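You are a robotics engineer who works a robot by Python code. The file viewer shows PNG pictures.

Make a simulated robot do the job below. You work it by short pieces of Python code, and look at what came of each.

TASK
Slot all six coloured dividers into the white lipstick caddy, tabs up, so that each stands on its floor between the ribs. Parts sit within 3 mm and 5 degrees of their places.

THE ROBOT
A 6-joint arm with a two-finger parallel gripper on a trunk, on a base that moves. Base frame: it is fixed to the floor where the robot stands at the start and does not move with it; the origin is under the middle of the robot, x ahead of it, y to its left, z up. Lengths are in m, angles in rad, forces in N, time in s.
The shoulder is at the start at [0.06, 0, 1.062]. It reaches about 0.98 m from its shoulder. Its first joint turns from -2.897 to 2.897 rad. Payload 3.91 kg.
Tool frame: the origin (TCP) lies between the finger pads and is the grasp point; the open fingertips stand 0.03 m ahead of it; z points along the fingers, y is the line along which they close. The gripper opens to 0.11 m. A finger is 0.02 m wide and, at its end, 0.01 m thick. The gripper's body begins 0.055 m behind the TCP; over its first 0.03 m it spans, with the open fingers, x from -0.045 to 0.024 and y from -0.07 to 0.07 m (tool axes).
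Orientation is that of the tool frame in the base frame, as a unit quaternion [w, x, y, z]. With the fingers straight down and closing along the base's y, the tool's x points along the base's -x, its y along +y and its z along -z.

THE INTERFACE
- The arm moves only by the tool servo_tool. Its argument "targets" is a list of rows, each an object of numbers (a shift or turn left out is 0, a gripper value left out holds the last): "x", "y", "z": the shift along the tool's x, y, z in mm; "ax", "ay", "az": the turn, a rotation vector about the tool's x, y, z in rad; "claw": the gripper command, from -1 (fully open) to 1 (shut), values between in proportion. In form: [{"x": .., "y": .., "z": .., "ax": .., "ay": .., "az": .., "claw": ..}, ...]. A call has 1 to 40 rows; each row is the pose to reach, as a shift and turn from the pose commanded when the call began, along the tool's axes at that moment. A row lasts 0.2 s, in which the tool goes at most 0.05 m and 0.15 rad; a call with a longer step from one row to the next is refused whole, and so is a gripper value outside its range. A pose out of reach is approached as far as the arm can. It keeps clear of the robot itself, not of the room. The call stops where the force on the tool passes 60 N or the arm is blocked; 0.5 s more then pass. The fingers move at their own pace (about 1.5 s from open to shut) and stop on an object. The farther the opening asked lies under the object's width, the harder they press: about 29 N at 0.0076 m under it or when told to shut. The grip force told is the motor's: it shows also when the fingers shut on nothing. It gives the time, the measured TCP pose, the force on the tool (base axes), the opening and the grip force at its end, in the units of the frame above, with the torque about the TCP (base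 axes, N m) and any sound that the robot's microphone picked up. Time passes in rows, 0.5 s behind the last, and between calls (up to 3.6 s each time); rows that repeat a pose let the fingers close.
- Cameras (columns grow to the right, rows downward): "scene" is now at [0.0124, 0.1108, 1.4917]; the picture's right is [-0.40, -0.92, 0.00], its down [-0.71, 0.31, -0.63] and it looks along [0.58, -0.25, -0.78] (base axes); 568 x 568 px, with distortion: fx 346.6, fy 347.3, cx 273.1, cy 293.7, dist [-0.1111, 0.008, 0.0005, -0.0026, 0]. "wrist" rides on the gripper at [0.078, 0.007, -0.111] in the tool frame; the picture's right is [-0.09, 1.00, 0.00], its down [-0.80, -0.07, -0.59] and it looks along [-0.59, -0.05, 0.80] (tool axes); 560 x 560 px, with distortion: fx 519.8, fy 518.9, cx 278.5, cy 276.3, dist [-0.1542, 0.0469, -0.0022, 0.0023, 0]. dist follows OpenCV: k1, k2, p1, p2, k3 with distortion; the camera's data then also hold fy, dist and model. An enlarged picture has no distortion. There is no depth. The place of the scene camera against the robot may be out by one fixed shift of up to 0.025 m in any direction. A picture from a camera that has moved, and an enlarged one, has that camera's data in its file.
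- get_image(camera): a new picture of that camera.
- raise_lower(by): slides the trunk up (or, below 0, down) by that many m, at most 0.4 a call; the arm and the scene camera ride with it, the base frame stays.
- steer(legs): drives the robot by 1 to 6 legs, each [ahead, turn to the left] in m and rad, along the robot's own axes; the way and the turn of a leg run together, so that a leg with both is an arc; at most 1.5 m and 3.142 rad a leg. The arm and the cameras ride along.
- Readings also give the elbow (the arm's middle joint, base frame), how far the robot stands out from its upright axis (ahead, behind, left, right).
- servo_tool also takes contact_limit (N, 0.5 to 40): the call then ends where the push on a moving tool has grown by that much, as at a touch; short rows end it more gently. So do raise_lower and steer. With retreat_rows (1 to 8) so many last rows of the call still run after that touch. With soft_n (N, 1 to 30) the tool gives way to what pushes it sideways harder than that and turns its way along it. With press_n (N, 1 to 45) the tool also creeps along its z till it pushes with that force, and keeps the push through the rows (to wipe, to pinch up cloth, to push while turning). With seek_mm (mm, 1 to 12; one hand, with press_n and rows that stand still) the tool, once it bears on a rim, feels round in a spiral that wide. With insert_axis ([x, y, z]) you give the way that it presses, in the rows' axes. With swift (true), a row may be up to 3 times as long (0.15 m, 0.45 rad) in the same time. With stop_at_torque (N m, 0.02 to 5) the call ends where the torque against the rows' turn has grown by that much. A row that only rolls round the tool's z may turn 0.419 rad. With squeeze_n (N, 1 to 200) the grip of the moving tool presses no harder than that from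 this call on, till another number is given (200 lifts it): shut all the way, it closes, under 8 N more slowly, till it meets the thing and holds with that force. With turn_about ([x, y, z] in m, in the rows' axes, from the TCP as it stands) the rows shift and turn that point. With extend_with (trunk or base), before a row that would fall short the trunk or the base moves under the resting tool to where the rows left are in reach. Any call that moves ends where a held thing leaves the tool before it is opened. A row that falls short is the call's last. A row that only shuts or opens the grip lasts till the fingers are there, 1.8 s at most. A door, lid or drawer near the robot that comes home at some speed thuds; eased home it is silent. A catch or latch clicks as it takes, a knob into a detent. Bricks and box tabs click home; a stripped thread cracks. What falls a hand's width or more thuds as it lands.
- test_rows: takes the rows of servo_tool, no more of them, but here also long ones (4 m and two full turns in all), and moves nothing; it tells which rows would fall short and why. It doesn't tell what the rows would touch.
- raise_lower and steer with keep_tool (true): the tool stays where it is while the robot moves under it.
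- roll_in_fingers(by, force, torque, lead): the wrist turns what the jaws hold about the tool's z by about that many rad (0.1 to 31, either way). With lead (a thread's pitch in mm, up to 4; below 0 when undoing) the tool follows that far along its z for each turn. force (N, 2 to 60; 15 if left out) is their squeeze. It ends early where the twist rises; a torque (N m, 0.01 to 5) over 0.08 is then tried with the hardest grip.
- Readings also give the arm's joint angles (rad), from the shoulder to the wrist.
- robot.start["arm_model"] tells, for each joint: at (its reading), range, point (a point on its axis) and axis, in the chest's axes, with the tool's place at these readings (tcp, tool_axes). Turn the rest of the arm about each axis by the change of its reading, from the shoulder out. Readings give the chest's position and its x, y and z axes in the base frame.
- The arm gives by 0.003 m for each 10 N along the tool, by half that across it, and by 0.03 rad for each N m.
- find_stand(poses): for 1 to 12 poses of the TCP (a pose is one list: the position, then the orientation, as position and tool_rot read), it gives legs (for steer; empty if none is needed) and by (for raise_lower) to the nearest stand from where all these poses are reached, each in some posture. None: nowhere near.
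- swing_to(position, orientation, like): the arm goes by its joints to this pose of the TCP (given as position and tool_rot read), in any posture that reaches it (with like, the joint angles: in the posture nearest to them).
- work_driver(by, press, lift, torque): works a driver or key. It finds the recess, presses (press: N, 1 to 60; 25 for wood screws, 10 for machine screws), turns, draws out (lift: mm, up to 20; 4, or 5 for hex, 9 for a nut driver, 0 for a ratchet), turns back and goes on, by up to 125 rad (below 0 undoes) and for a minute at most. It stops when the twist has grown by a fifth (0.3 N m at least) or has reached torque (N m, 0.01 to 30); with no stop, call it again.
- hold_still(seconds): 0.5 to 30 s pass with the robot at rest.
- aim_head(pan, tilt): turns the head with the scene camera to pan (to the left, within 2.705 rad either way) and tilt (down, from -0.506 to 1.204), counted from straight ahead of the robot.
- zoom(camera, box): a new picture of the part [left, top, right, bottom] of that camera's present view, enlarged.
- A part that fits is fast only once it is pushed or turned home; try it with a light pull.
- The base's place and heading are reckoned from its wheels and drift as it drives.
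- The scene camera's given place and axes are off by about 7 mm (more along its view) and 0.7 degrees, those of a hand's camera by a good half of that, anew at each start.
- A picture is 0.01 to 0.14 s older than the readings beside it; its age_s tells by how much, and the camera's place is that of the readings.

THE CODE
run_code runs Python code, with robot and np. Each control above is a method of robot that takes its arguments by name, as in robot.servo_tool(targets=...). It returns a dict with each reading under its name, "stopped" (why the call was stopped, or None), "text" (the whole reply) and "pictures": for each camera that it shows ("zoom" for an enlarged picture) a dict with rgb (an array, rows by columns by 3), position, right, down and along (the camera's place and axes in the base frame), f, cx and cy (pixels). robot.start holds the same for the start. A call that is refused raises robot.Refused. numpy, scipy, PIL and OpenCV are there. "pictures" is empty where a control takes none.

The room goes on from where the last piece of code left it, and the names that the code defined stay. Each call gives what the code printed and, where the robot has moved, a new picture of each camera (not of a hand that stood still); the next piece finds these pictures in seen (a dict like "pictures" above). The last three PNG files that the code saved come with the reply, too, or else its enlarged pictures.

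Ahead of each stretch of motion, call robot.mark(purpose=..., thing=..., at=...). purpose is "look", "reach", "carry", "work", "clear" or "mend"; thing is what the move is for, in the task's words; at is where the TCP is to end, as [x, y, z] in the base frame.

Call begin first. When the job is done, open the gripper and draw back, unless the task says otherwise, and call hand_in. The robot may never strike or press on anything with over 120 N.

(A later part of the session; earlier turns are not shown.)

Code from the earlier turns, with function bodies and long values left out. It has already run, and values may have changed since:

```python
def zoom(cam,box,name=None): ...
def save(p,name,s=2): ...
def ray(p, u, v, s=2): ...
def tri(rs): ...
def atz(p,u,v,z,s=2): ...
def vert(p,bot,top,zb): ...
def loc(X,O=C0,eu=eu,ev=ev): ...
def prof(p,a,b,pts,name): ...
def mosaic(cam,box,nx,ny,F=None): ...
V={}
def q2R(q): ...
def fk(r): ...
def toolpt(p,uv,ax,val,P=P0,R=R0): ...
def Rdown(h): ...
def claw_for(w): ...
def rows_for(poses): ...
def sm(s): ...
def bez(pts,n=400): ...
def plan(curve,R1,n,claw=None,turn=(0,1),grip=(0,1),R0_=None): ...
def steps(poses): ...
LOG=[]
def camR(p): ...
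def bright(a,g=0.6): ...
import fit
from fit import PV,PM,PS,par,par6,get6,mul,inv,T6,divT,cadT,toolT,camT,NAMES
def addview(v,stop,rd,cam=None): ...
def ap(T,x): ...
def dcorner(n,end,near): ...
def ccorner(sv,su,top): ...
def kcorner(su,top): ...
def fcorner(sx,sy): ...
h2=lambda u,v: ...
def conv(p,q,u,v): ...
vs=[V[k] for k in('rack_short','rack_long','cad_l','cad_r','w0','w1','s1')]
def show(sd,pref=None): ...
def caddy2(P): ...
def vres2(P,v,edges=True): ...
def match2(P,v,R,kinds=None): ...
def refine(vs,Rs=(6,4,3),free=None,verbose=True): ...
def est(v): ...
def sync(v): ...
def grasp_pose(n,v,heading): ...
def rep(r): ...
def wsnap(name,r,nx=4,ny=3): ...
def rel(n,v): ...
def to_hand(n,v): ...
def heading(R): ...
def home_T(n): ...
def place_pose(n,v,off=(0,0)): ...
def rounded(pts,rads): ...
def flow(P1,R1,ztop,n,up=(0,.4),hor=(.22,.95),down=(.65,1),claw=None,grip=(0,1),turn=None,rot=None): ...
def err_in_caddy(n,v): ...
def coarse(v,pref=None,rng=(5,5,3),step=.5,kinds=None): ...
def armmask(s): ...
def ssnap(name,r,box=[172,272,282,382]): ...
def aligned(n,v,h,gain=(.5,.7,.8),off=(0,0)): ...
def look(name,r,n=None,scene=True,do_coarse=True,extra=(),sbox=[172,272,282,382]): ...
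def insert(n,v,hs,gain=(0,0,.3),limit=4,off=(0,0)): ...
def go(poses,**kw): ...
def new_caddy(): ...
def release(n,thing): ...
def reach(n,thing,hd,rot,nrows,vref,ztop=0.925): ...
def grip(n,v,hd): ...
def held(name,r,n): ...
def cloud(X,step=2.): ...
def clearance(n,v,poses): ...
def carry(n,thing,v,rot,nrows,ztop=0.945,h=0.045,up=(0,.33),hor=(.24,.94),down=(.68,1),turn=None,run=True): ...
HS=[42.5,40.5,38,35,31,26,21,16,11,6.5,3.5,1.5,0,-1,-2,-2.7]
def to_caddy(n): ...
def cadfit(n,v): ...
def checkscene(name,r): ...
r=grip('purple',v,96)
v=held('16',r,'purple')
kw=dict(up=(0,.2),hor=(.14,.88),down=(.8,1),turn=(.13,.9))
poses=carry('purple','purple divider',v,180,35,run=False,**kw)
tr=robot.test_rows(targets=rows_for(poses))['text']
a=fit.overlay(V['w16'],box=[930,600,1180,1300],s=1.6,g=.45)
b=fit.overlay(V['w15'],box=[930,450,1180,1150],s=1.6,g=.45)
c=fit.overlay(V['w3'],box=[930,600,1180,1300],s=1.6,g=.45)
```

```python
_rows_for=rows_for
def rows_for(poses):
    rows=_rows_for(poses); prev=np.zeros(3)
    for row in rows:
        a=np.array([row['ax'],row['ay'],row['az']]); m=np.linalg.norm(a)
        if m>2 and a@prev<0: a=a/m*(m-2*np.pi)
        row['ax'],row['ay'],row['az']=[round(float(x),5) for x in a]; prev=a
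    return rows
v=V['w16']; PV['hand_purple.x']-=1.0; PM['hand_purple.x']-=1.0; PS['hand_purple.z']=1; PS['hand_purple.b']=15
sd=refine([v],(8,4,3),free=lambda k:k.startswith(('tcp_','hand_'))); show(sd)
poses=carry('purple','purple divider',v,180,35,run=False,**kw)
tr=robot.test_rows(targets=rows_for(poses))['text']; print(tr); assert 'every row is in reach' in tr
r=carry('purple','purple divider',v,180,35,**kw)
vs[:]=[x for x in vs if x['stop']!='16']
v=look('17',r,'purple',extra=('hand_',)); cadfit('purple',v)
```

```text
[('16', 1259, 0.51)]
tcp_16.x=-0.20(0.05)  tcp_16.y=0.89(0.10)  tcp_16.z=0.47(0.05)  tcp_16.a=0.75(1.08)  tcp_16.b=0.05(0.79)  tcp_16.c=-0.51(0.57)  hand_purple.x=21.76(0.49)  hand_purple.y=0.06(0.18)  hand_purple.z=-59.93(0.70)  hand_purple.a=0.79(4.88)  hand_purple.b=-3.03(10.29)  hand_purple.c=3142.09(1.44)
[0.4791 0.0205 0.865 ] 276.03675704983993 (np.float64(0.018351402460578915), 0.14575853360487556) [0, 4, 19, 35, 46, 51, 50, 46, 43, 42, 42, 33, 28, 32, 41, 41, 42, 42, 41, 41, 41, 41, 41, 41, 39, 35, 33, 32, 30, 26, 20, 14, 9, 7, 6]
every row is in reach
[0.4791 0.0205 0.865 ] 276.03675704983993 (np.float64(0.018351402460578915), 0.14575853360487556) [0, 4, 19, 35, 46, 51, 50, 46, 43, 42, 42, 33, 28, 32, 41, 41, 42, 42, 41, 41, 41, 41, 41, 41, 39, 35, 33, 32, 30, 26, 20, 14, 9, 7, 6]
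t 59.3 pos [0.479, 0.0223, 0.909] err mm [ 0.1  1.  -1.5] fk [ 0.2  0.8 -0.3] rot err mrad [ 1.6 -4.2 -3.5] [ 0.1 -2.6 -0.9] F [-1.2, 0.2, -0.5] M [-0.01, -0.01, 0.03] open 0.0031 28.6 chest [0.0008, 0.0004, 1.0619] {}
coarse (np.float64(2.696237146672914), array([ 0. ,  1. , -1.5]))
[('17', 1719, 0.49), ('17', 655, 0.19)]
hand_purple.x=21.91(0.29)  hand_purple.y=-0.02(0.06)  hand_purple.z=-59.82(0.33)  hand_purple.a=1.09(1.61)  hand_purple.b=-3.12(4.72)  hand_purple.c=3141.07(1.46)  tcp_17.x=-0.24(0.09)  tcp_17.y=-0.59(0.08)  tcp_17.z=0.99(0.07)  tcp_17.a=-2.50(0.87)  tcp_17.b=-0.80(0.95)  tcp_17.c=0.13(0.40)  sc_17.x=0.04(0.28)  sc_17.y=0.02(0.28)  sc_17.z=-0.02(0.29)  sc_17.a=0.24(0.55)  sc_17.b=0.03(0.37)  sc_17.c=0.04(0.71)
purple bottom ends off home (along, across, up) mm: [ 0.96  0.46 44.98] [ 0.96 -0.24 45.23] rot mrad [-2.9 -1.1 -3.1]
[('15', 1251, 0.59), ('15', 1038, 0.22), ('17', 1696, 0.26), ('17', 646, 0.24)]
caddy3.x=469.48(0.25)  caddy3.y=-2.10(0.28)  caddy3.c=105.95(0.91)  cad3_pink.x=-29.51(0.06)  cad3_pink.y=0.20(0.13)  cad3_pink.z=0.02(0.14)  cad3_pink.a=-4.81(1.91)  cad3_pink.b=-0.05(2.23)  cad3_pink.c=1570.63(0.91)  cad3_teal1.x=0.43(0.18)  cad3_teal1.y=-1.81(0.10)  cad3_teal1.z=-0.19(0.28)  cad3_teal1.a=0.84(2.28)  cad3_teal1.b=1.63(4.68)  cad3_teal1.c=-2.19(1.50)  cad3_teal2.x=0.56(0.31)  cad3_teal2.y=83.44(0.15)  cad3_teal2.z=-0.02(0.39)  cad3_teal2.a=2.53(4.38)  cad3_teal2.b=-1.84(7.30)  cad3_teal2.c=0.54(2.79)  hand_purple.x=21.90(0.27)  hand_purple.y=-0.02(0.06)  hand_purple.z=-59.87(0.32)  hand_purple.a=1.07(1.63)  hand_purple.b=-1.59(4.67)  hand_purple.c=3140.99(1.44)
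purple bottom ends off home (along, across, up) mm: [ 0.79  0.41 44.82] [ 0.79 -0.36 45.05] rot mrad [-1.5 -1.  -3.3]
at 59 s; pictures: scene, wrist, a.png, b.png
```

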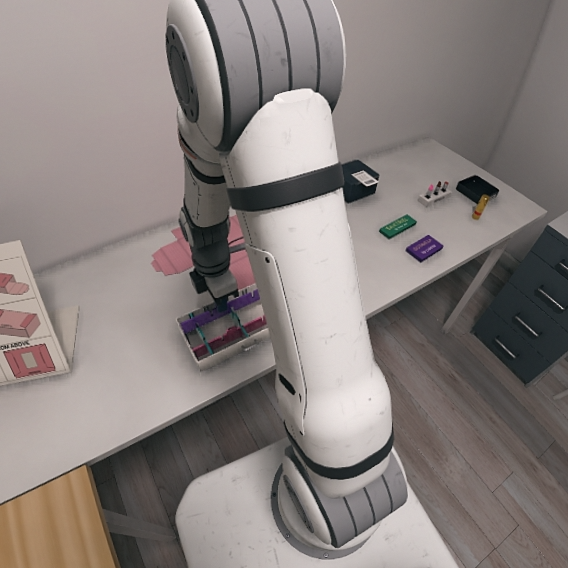

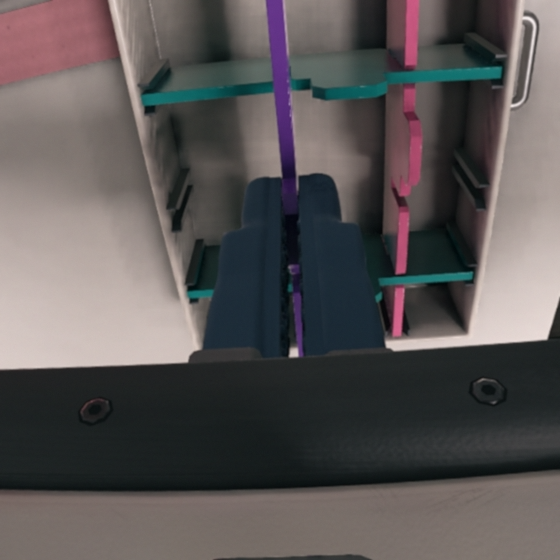

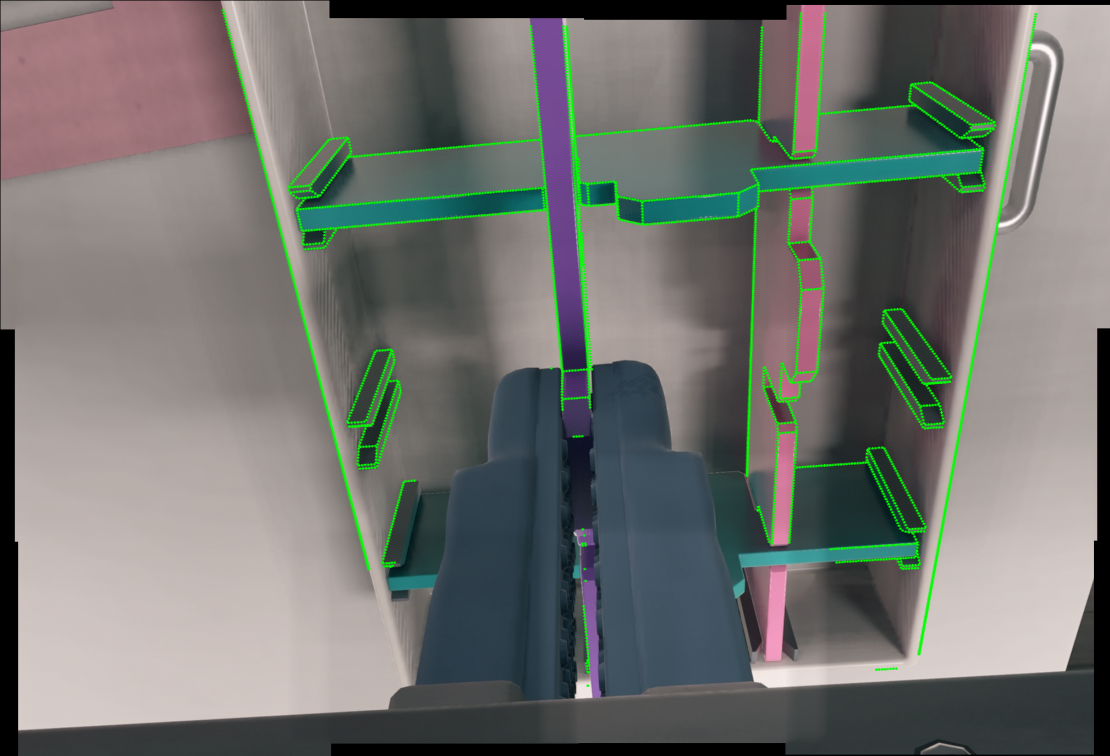

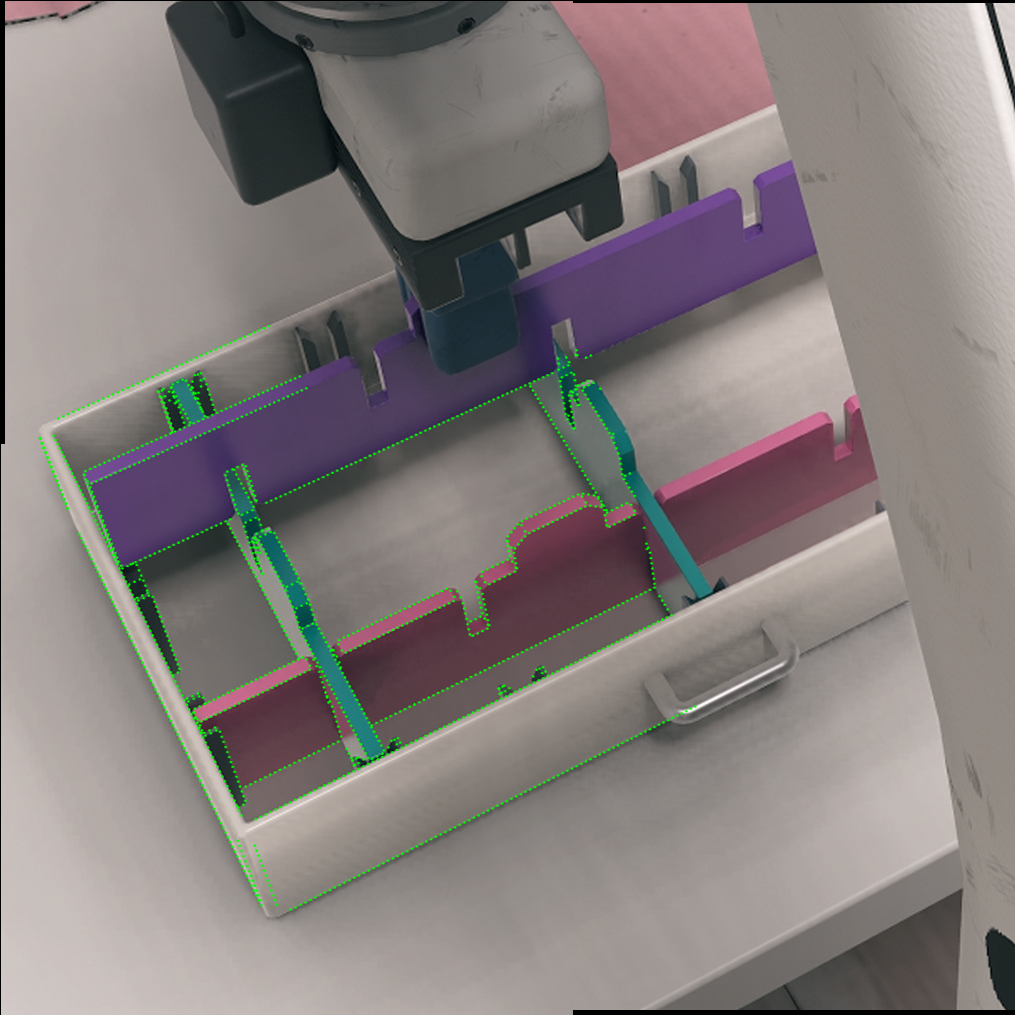

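```python
r=insert('purple',v,HS,off=(0.25,-0.2))
v=look('18',r,'purple'); vs[:]=[x for x in vs if x['stop']!='18']
```

```text
STOPPED stopped in row 16: the force on the tool changed by as much as was asked; the commanded pose now lies on the row's line, as far along as the tool got
t 62.9 pos [0.4806, 0.0201, 0.8648] err mm [ 1.4 -0.7  0. ] fk [1.7 0.5 1.2] rot err mrad [-4.2 -1.6 -1.6] [-4.  -3.9 -1.8] F [-1.1, 0.7, 0.4] M [0.05, 0.03, 0.05] open 0.0031 29.0 chest [0.0007, 0.0004, 1.0619] {}
coarse (np.float64(2.9320894436658342), array([ 1. , -1. , -0.5]))
[('18', 1809, 0.39), ('18', 552, 0.21)]
tcp_18.x=-1.01(0.04)  tcp_18.y=0.89(0.03)  tcp_18.z=0.62(0.04)  tcp_18.a=-0.82(0.74)  tcp_18.b=1.26(0.72)  tcp_18.c=-0.61(0.30)  sc_18.x=-0.03(0.28)  sc_18.y=0.05(0.28)  sc_18.z=0.00(0.29)  sc_18.a=0.47(0.57)  sc_18.b=0.24(0.37)  sc_18.c=0.24(0.73)
purple bottom ends off home (along, across, up) mm: [-0.31 -0.19  0.94] [-0.31 -0.78  0.15] rot mrad [ 0.1  3.4 -2.5]
at 63 s; pictures: scene, wrist, a.png, b.png
```

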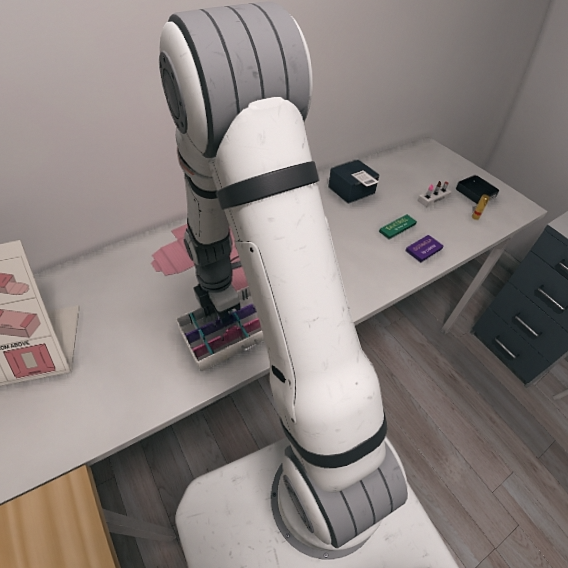

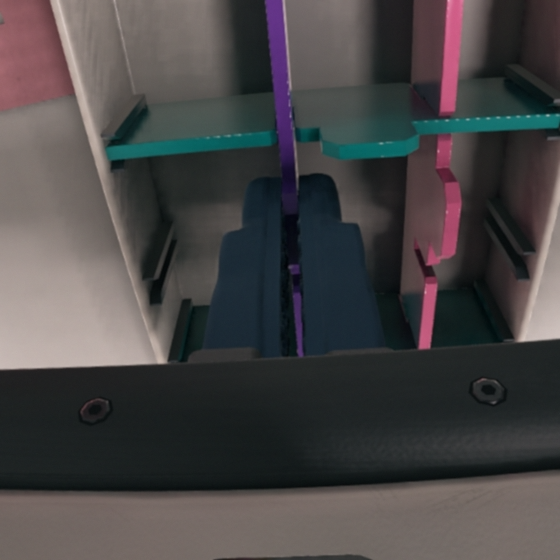

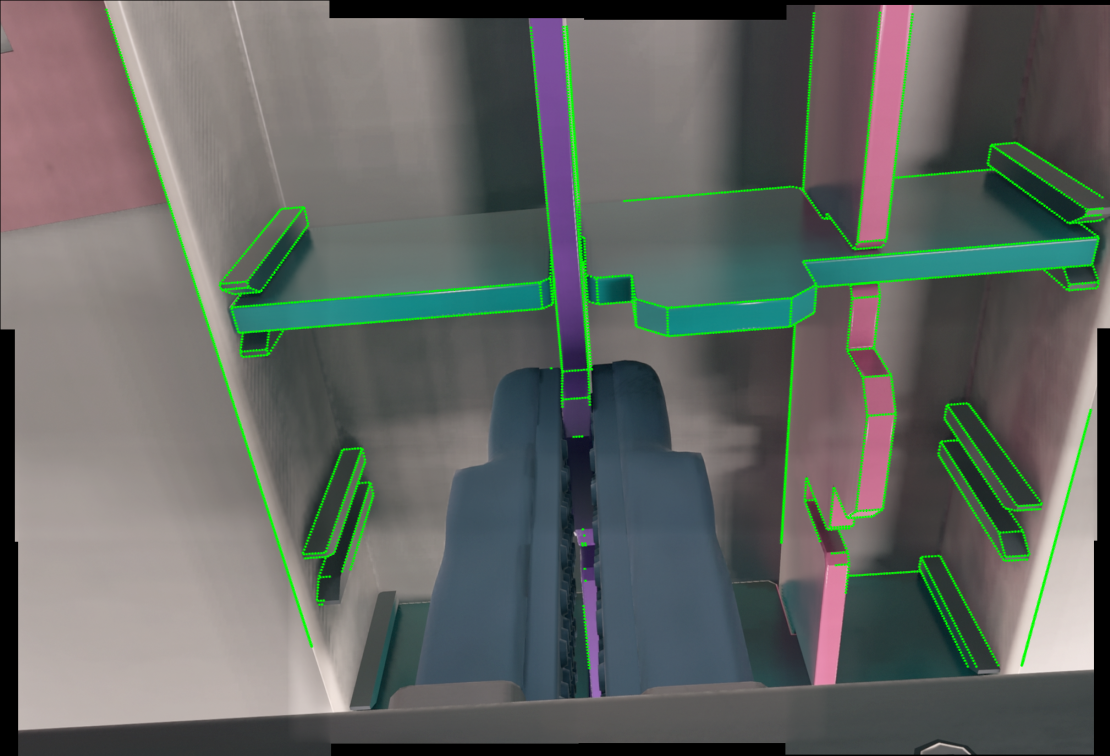

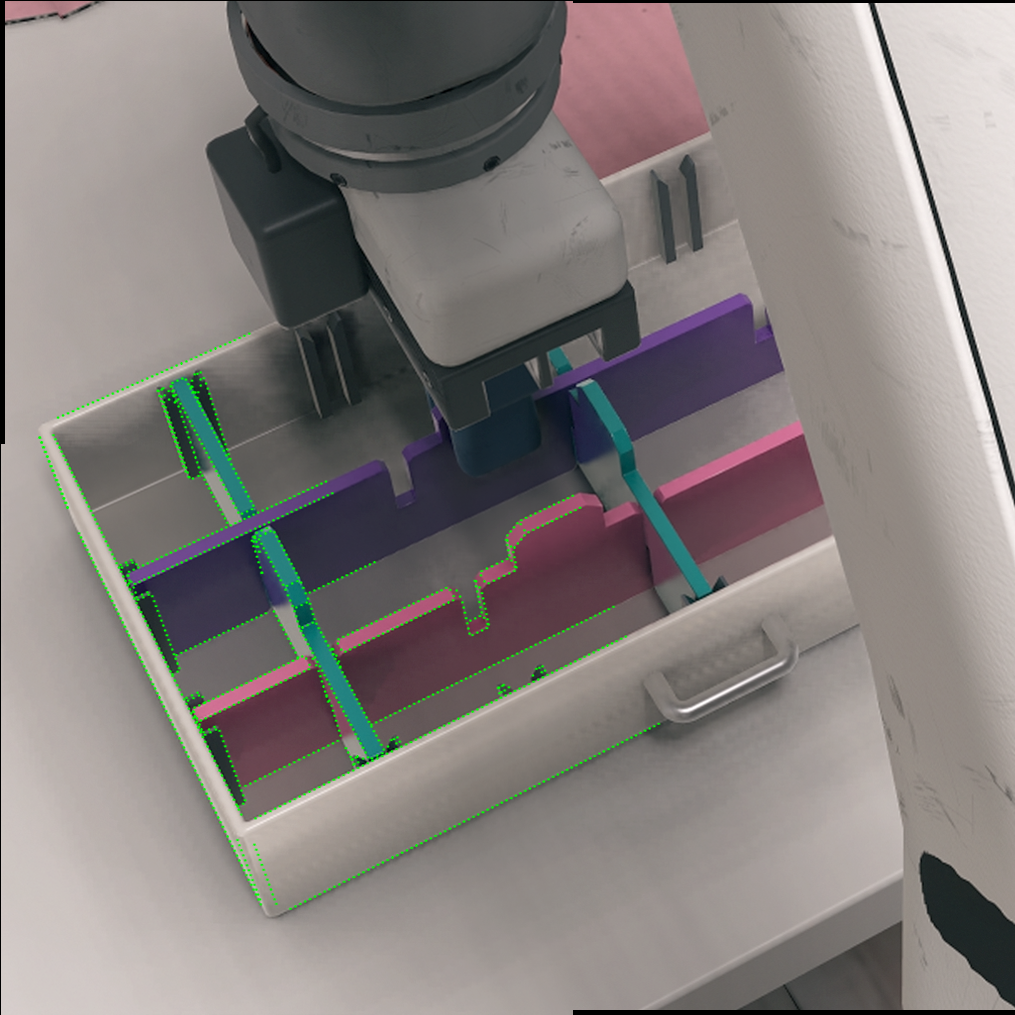

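```python
r=release('purple','purple divider')
assert 0.011<r['opening']<0.02
BIAS=np.array([0.0004,0.0004,-0.0006])
r=reach('yellow1','yellow divider',276,0,16,V['w18'],ztop=0.92)
v=look('19',r,scene=False); print(rel('yellow1',v)); checkscene('19',r)
```

```text
t 63.7 pos [0.4808, 0.0201, 0.8646] err mm [ 1.6 -0.7 -0.2] fk [1.9 0.5 1.1] rot err mrad [-4.2 -1.6 -1.6] [-4.  -3.7 -1.8] F [0.1, 0.0, -0.3] M [0.01, 0.01, -0.03] open 0.016 0.0 chest [0.0009, 0.0004, 1.0619] {'mean force': [-0.12, 0.03, 0.33]}
[ 0.6442 -0.2579  0.869 ] (np.float64(0.040307294903680235), 0.00019699748114266043)
t 67.2 pos [0.6453, -0.2581, 0.8969] err mm [ 1.5  0.2 -0.7] fk [2.7 0.6 0.8] rot err mrad [-0.   0.   1.6] [-0.7 -1.3  0.9] F [0.9, -0.1, -0.5] M [0.02, 0.02, 0.0] open 0.016 0.0 chest [0.0009, 0.0004, 1.0619] {}
coarse (np.float64(3.124105615607862), array([-0.5,  0.5, -1.5]))
[('19', 1464, 0.6)]
tcp_19.x=0.14(0.07)  tcp_19.y=-0.20(0.09)  tcp_19.z=1.26(0.06)  tcp_19.a=-0.19(1.03)  tcp_19.b=-1.18(0.78)  tcp_19.c=-1.68(0.47)
[   -9.6025    -1.3119   -90.3875     0.1683    -0.7384 -3141.1603]
[('19', 1185, 0.19)]
caddy4.x=469.41(0.67)  caddy4.y=-2.40(0.76)  caddy4.c=105.63(1.51)  cad4_pink.x=-29.56(0.50)  cad4_pink.y=0.22(0.38)  cad4_pink.z=0.16(0.82)  cad4_pink.a=-6.89(5.98)  cad4_pink.b=0.22(7.07)  cad4_pink.c=1570.43(4.43)  cad4_purple.x=12.53(0.54)  cad4_purple.y=0.11(0.38)  cad4_purple.z=0.25(0.81)  cad4_purple.a=-5.36(6.39)  cad4_purple.b=-0.18(6.96)  cad4_purple.c=1570.18(4.78)  cad4_teal1.x=0.35(0.74)  cad4_teal1.y=-1.78(0.37)  cad4_teal1.z=0.19(0.88)  cad4_teal1.a=-2.32(8.99)  cad4_teal1.b=0.38(9.23)  cad4_teal1.c=-1.67(4.57)  cad4_teal2.x=0.29(0.80)  cad4_teal2.y=83.23(0.29)  cad4_teal2.z=0.18(0.91)  cad4_teal2.a=-0.20(8.19)  cad4_teal2.b=0.39(9.46)  cad4_teal2.c=-1.89(4.10)
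at 67 s; pictures: scene, wrist, a.png, b.png
```

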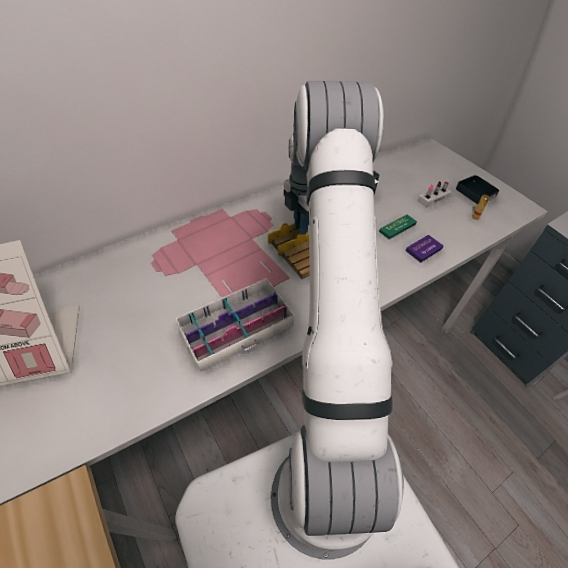

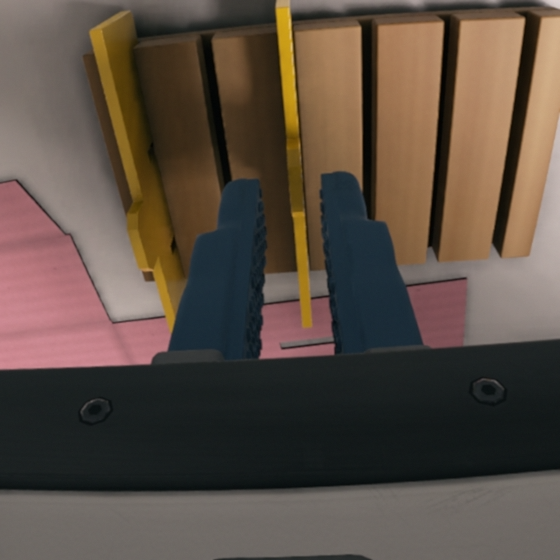

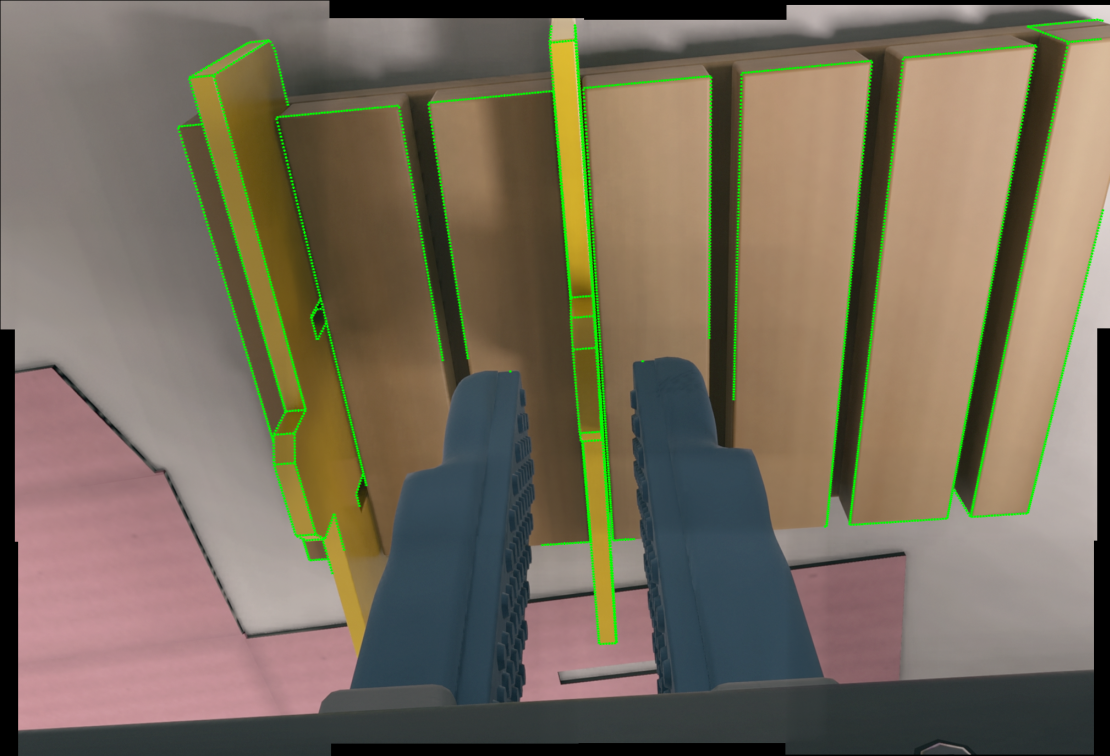

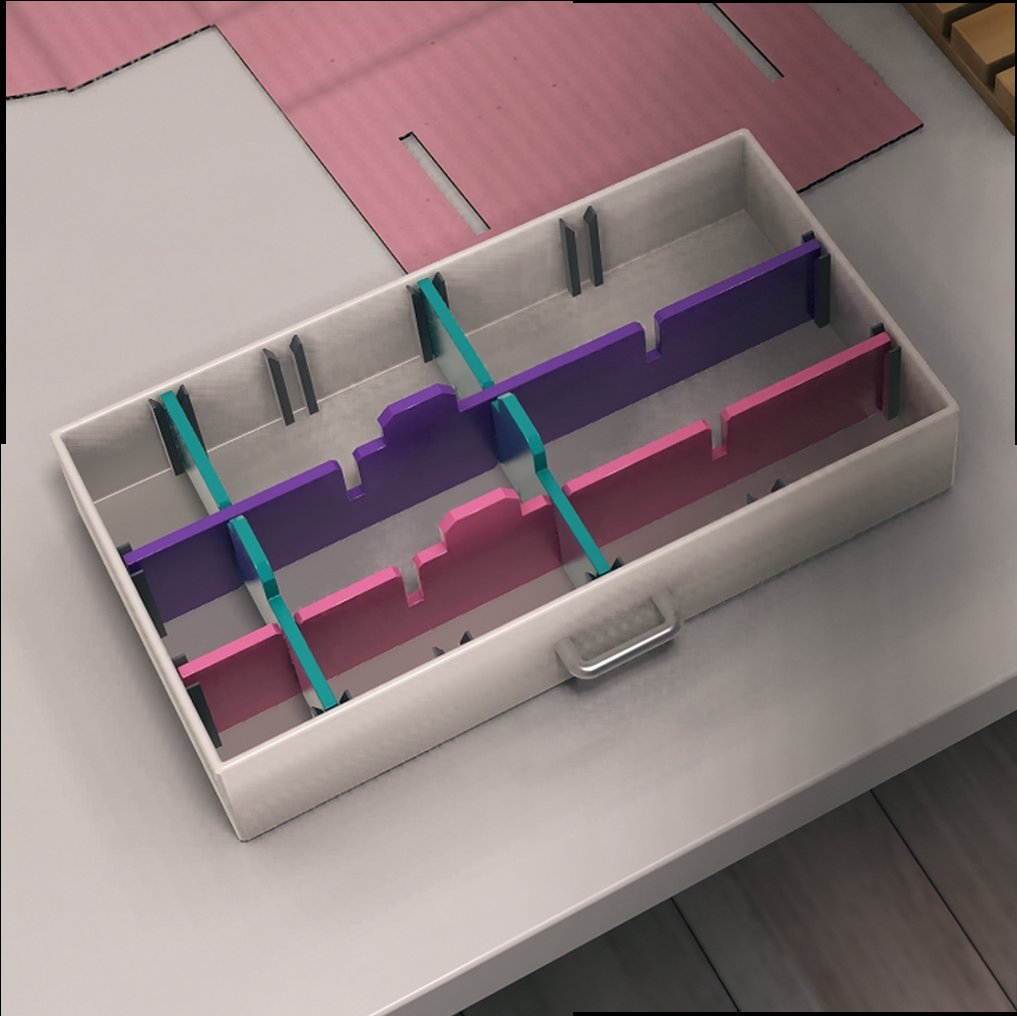

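```python
r=grip('yellow1',v,276); assert 0.002<r['opening']<0.005 and np.linalg.norm(r['ft_force'])<6
v=held('20',r,'yellow1')
BIAS=np.array([0.0002,-0.0006,-0.0005])
r=carry('yellow1','yellow divider',v,-90,21,hor=(.23,.88),down=(.72,1))
v=look('21',r,'yellow1',extra=('hand_',)); cadfit('yellow1',v)
```

```text
t 68.8 pos [0.6439, -0.2593, 0.8689] err mm [ 1.4 -1.5  0.4] fk [ 1.6 -0.2  1.3] rot err mrad [-0.   0.   1.4] [-0.3 -0.4 -1.3] F [0.4, -0.4, -0.8] M [0.05, -0.01, -0.05] open 0.0031 29.2 chest [0.0009, 0.0004, 1.0619] {}
coarse (np.float64(2.796520920364955), array([ 0. , -1. , -0.5]))
[('20', 1243, 0.43)]
[   -9.412      0.6388   -61.5377    -2.1863    -0.696  -3141.0027]
[('20', 1408, 0.44)]
tcp_20.x=-0.22(0.06)  tcp_20.y=0.98(0.06)  tcp_20.z=0.40(0.05)  tcp_20.a=-0.62(0.98)  tcp_20.b=0.81(0.81)  tcp_20.c=-0.85(0.47)  hand_yellow1.x=-9.20(0.21)  hand_yellow1.y=-0.05(0.12)  hand_yellow1.z=-61.39(0.57)  hand_yellow1.a=2.85(2.60)  hand_yellow1.b=0.22(5.31)  hand_yellow1.c=-3139.73(1.72)
[0.4554 0.0424 0.8665] 185.9452639488837 (np.float64(0.038844516170067823), 0.14392656083226743) [1, 3, 18, 34, 49, 60, 64, 64, 64, 64, 44, 40, 40, 40, 29, 27, 21, 18, 14, 10, 8]
t 73.4 pos [0.4562, 0.0422, 0.9134] err mm [ 1.  -0.8  1.4] fk [1.6 0.4 1.8] rot err mrad [-0.2  4.  -1.8] [-0.7  5.6  1.5] F [-0.1, 0.1, -1.1] M [-0.02, 0.01, 0.01] open 0.0032 29.0 chest [0.0009, 0.0005, 1.0619] {}
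coarse (np.float64(2.77079859842512), array([0.5, 0. , 0. ]))
[('21', 2225, 0.44), ('21', 594, 0.17)]
hand_yellow1.x=-9.20(0.18)  hand_yellow1.y=0.02(0.07)  hand_yellow1.z=-61.54(0.53)  hand_yellow1.a=-0.91(1.71)  hand_yellow1.b=0.53(5.12)  hand_yellow1.c=-3140.18(1.27)  tcp_21.x=-0.19(0.06)  tcp_21.y=0.26(0.07)  tcp_21.z=-0.23(0.06)  tcp_21.a=-0.42(0.70)  tcp_21.b=1.66(0.67)  tcp_21.c=-0.03(0.28)  sc_21.x=-0.03(0.28)  sc_21.y=0.03(0.28)  sc_21.z=-0.01(0.29)  sc_21.a=0.29(0.57)  sc_21.b=0.33(0.37)  sc_21.c=-0.01(0.73)
yellow1 bottom ends off home (along, across, up) mm: [ 0.21  0.02 46.89] [ 0.21 -0.06 46.03] rot mrad [-1.1  7.  -0.6]
[('19', 1464, 0.6), ('19', 1183, 0.21), ('20', 1442, 0.43), ('21', 2209, 0.25), ('21', 588, 0.2)]
caddy4.x=469.51(0.37)  caddy4.y=-2.57(0.38)  caddy4.c=105.67(0.91)  cad4_pink.x=-29.60(0.07)  cad4_pink.y=0.21(0.09)  cad4_pink.z=0.07(0.19)  cad4_pink.a=-3.93(1.55)  cad4_pink.b=-0.10(2.57)  cad4_pink.c=1570.69(0.90)  cad4_purple.x=12.55(0.13)  cad4_purple.y=0.08(0.12)  cad4_purple.z=0.25(0.25)  cad4_purple.a=-7.57(2.14)  cad4_purple.b=-0.10(3.52)  cad4_purple.c=1570.24(1.87)  cad4_teal1.x=0.50(0.32)  cad4_teal1.y=-1.73(0.15)  cad4_teal1.z=0.28(0.53)  cad4_teal1.a=-1.51(2.47)  cad4_teal1.b=-1.24(6.62)  cad4_teal1.c=-3.16(2.18)  cad4_teal2.x=0.80(0.30)  cad4_teal2.y=83.16(0.10)  cad4_teal2.z=-0.15(0.39)  cad4_teal2.a=-0.43(2.64)  cad4_teal2.b=-2.38(6.14)  cad4_teal2.c=-1.15(1.60)  hand_yellow1.x=-9.18(0.14)  hand_yellow1.y=0.01(0.06)  hand_yellow1.z=-61.47(0.48)  hand_yellow1.a=-0.33(1.44)  hand_yellow1.b=0.61(4.22)  hand_yellow1.c=-3140.30(1.05)
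yellow1 bottom ends off home (along, across, up) mm: [ 0.21  0.01 46.93] [ 0.21 -0.08 46.01] rot mrad [-0.7  7.5 -0.8]
at 73 s; pictures: scene, wrist, a.png, b.png
```

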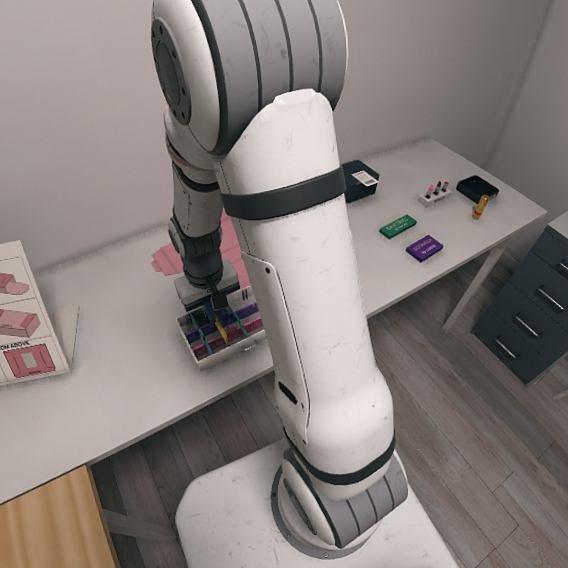

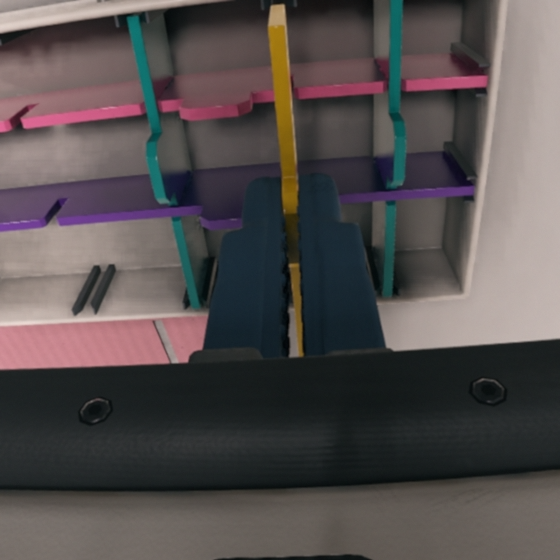

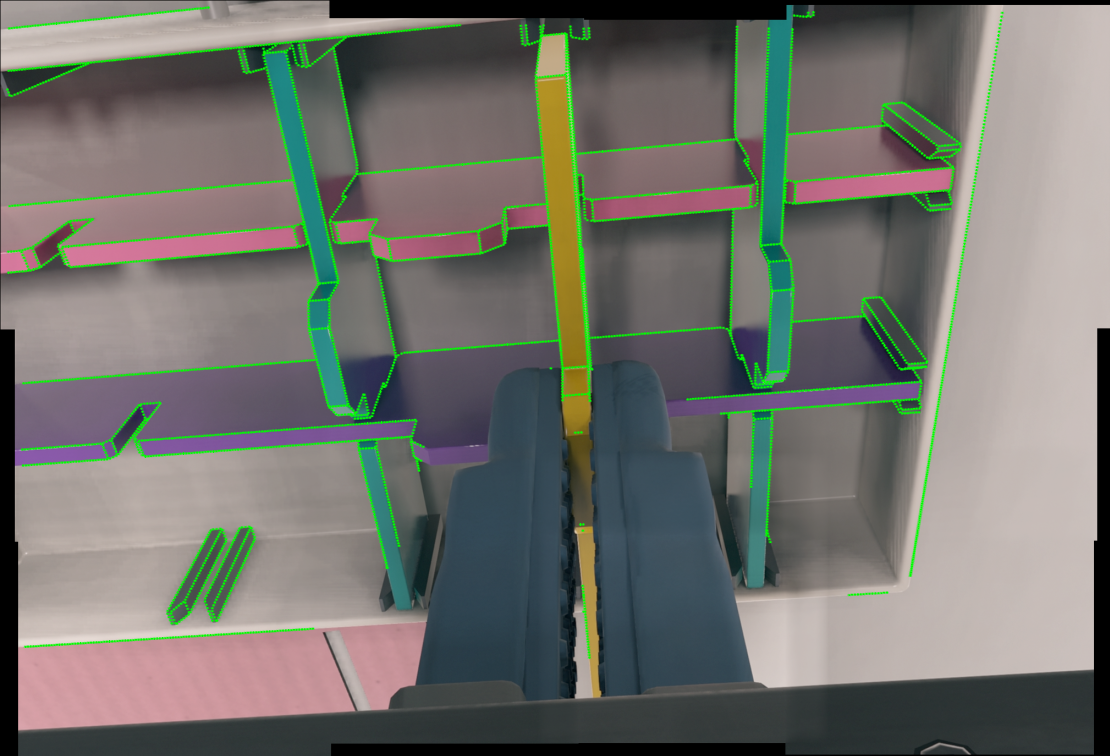

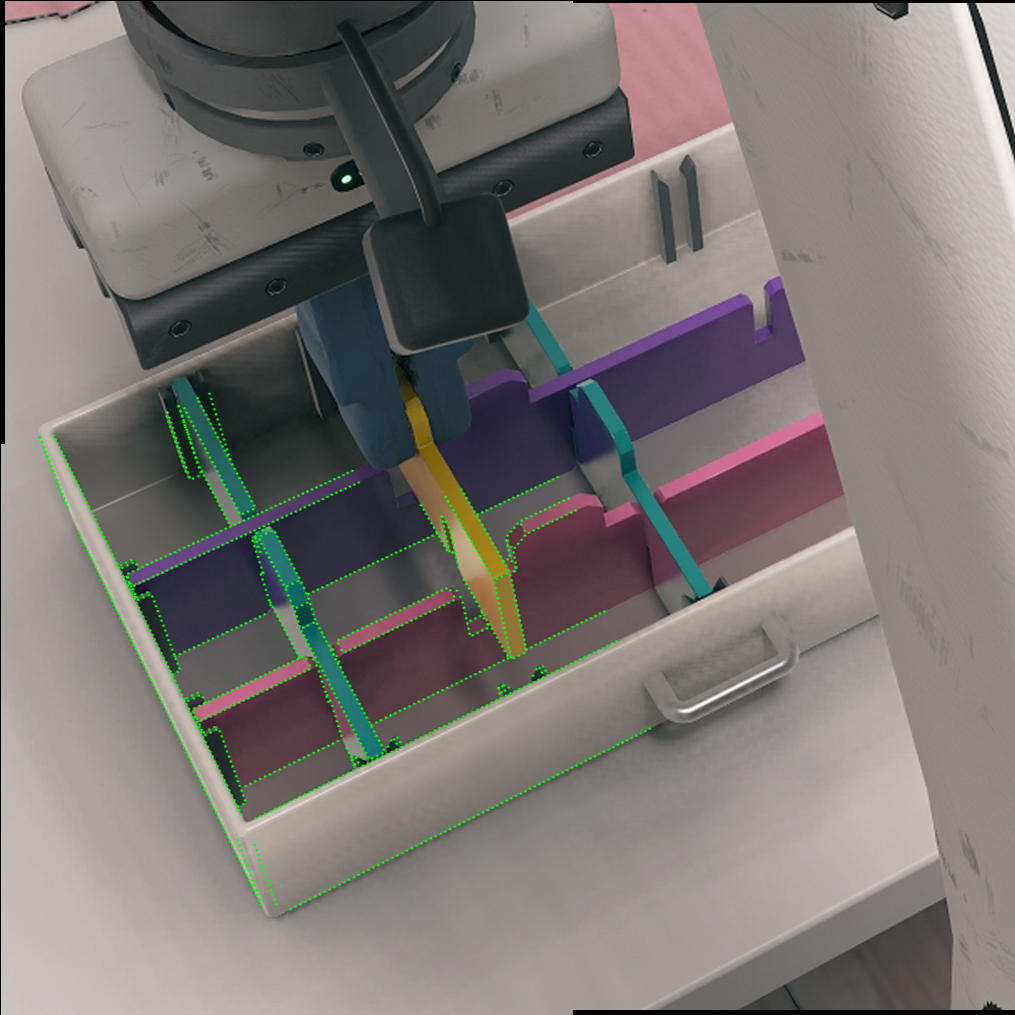

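```python
r=insert('yellow1',v,[44,41.5]+HS[2:],gain=(0,0,0),off=(0.2,0.0))
v=look('22',r,'yellow1'); vs[:]=[x for x in vs if x['stop']!='22']
```

```text
STOPPED stopped in row 16: the force on the tool changed by as much as was asked; the commanded pose now lies on the row's line, as far along as the tool got
t 77.0 pos [0.4553, 0.0423, 0.8663] err mm [ 0.2 -0.7  0. ] fk [0.8 0.3 0.8] rot err mrad [-3.8 -4.2  0.2] [-3.6 -3.1 -0.3] F [-0.2, -0.5, 1.0] M [0.07, -0.03, 0.06] open 0.0032 29.2 chest [0.0007, 0.0004, 1.0619] {}
coarse (np.float64(2.947850679608578), array([0., 0., 0.]))
[('22', 2287, 0.44), ('22', 372, 0.19)]
tcp_22.x=-0.01(0.02)  tcp_22.y=-0.04(0.03)  tcp_22.z=0.30(0.04)  tcp_22.a=-0.37(0.60)  tcp_22.b=1.98(0.58)  tcp_22.c=0.33(0.24)  sc_22.x=-0.03(0.28)  sc_22.y=-0.01(0.28)  sc_22.z=0.01(0.29)  sc_22.a=0.02(0.59)  sc_22.b=0.17(0.37)  sc_22.c=-0.03(0.80)
yellow1 bottom ends off home (along, across, up) mm: [-0.16 -0.18 -0.01] [-0.16 -0.22  0.07] rot mrad [-4.5 -0.6 -0.3]
at 77 s; pictures: scene, wrist, a.png, b.png
```

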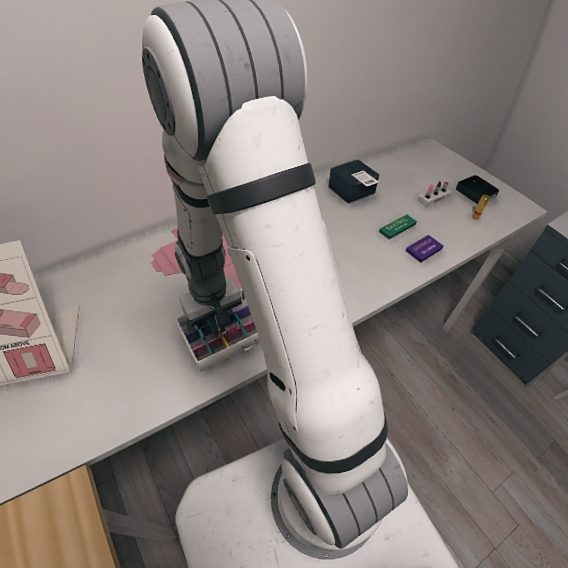

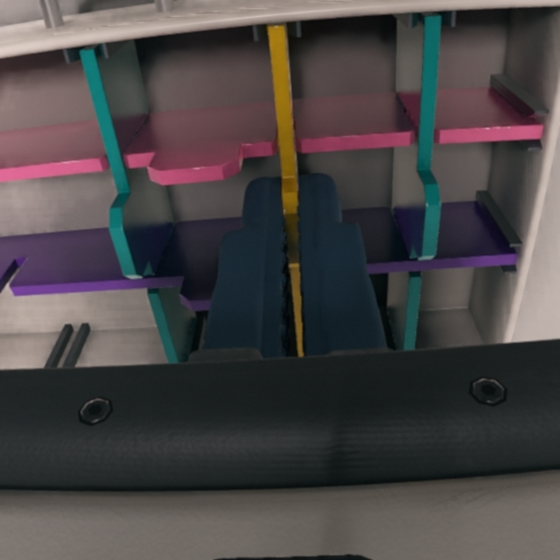

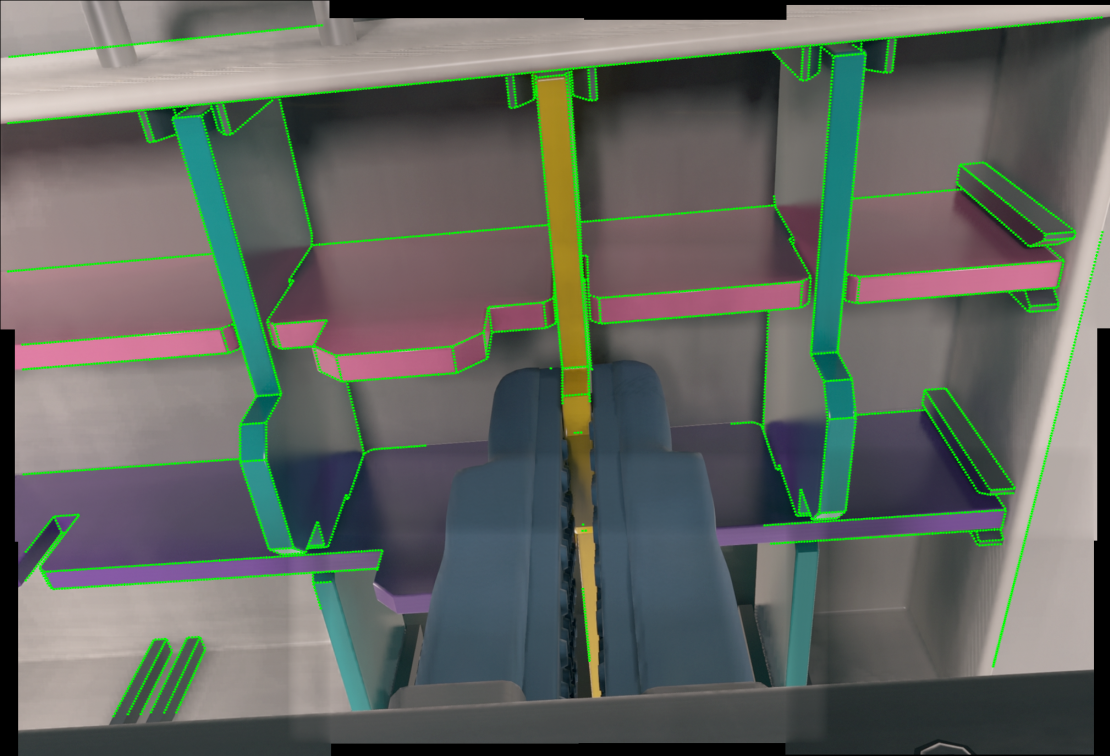

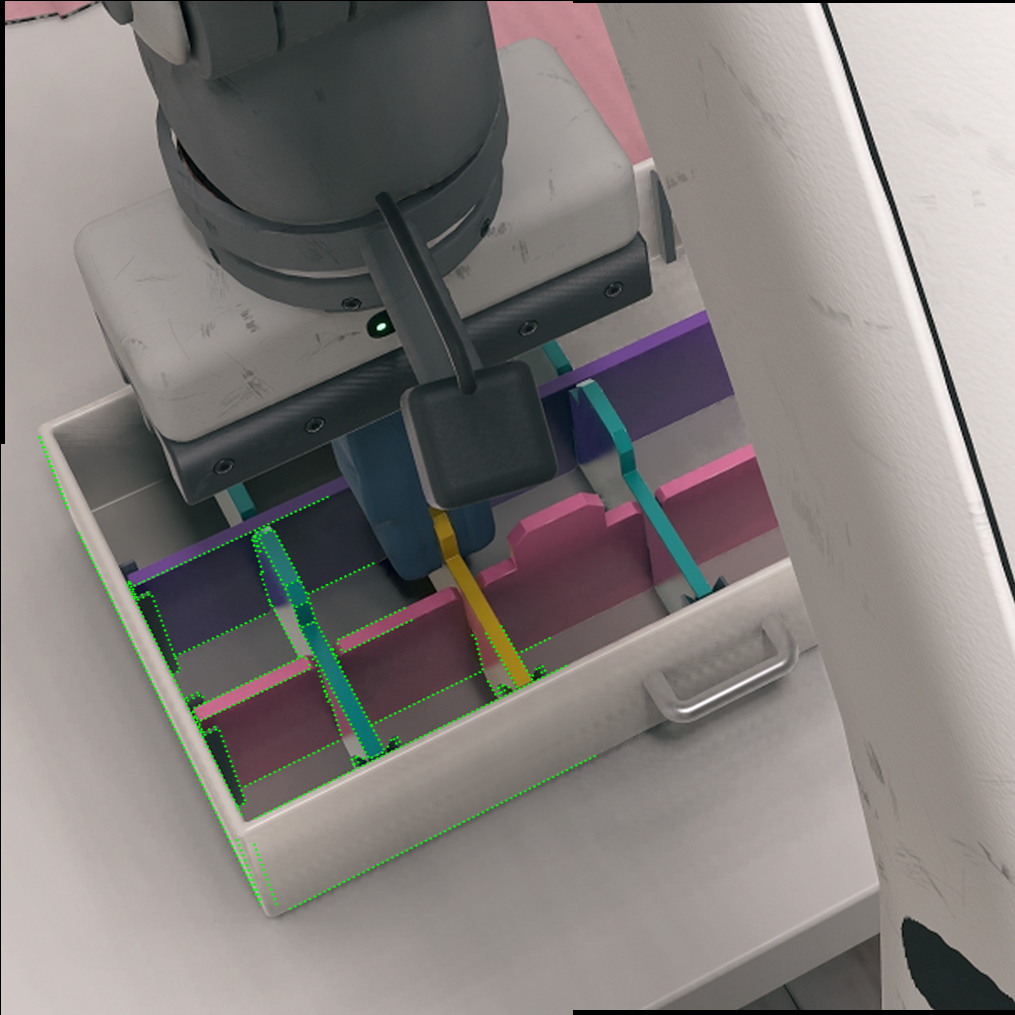

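```python
r=release('yellow1','yellow divider')
assert 0.011<r['opening']<0.02
BIAS=np.array([0.0007,-0.0003,0.0003])
r=reach('yellow2','second yellow divider',96,-90,19,V['w22'],ztop=0.922)
v=look('23',r,scene=False); print(rel('yellow2',v)); checkscene('23',r)
```

```text
t 77.9 pos [0.4554, 0.0424, 0.8661] err mm [ 0.3 -0.6 -0.2] fk [1.1 0.3 0.7] rot err mrad [-3.8 -4.2  0.2] [-3.4 -4.  -0.3] F [-0.6, 0.2, 0.8] M [0.04, -0.03, -0.01] open 0.0162 0.0 chest [0.0008, 0.0004, 1.0619] {'mean force': [-0.4, -0.16, 0.33]}
[ 0.698  -0.2342  0.869 ] (np.float64(0.03851924661122873), 0.13762769150668228)
t 82.0 pos [0.6969, -0.2339, 0.8967] err mm [-0.4  0.  -0. ] fk [0.1 0.1 0.1] rot err mrad [ 4.3 -1.2 -0.9] [ 4.6  0.9 -1.3] F [-0.5, -0.5, 0.9] M [0.01, 0.0, 0.02] open 0.0162 0.1 chest [0.0009, 0.0005, 1.0619] {}
coarse (np.float64(3.3086729123393486), array([-0.5,  0. , -0.5]))
[('23', 1065, 0.27)]
tcp_23.x=0.37(0.07)  tcp_23.y=-0.16(0.13)  tcp_23.z=0.35(0.14)  tcp_23.a=-0.02(1.08)  tcp_23.b=0.10(0.96)  tcp_23.c=-0.25(0.56)
[   -9.5945    -0.6484   -89.2479    -1.1855    -4.4267 -3140.2552]
[('23', 1171, 0.17)]
caddy5.x=469.44(0.69)  caddy5.y=-2.36(0.76)  caddy5.c=105.78(1.57)  cad5_pink.x=-29.60(0.51)  cad5_pink.y=-0.05(0.40)  cad5_pink.z=0.18(0.83)  cad5_pink.a=-6.90(6.23)  cad5_pink.b=-0.36(7.28)  cad5_pink.c=1570.68(4.59)  cad5_purple.x=12.42(0.55)  cad5_purple.y=-0.05(0.39)  cad5_purple.z=0.23(0.81)  cad5_purple.a=-5.23(6.51)  cad5_purple.b=0.57(7.05)  cad5_purple.c=1571.15(4.84)  cad5_teal1.x=0.35(0.74)  cad5_teal1.y=-1.77(0.37)  cad5_teal1.z=0.19(0.88)  cad5_teal1.a=-2.24(9.10)  cad5_teal1.b=0.33(9.23)  cad5_teal1.c=-1.77(4.58)  cad5_yellow1.x=0.17(0.76)  cad5_yellow1.y=45.79(0.31)  cad5_yellow1.z=0.15(0.89)  cad5_yellow1.a=0.01(8.23)  cad5_yellow1.b=0.16(9.26)  cad5_yellow1.c=-0.30(4.17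)  cad5_teal2.x=0.27(0.80)  cad5_teal2.y=83.23(0.29)  cad5_teal2.z=0.17(0.91)  cad5_teal2.a=-0.38(8.12)  cad5_teal2.b=0.40(9.44)  cad5_teal2.c=-1.92(4.16)
at 82 s; pictures: scene, wrist, a.png, b.png
```

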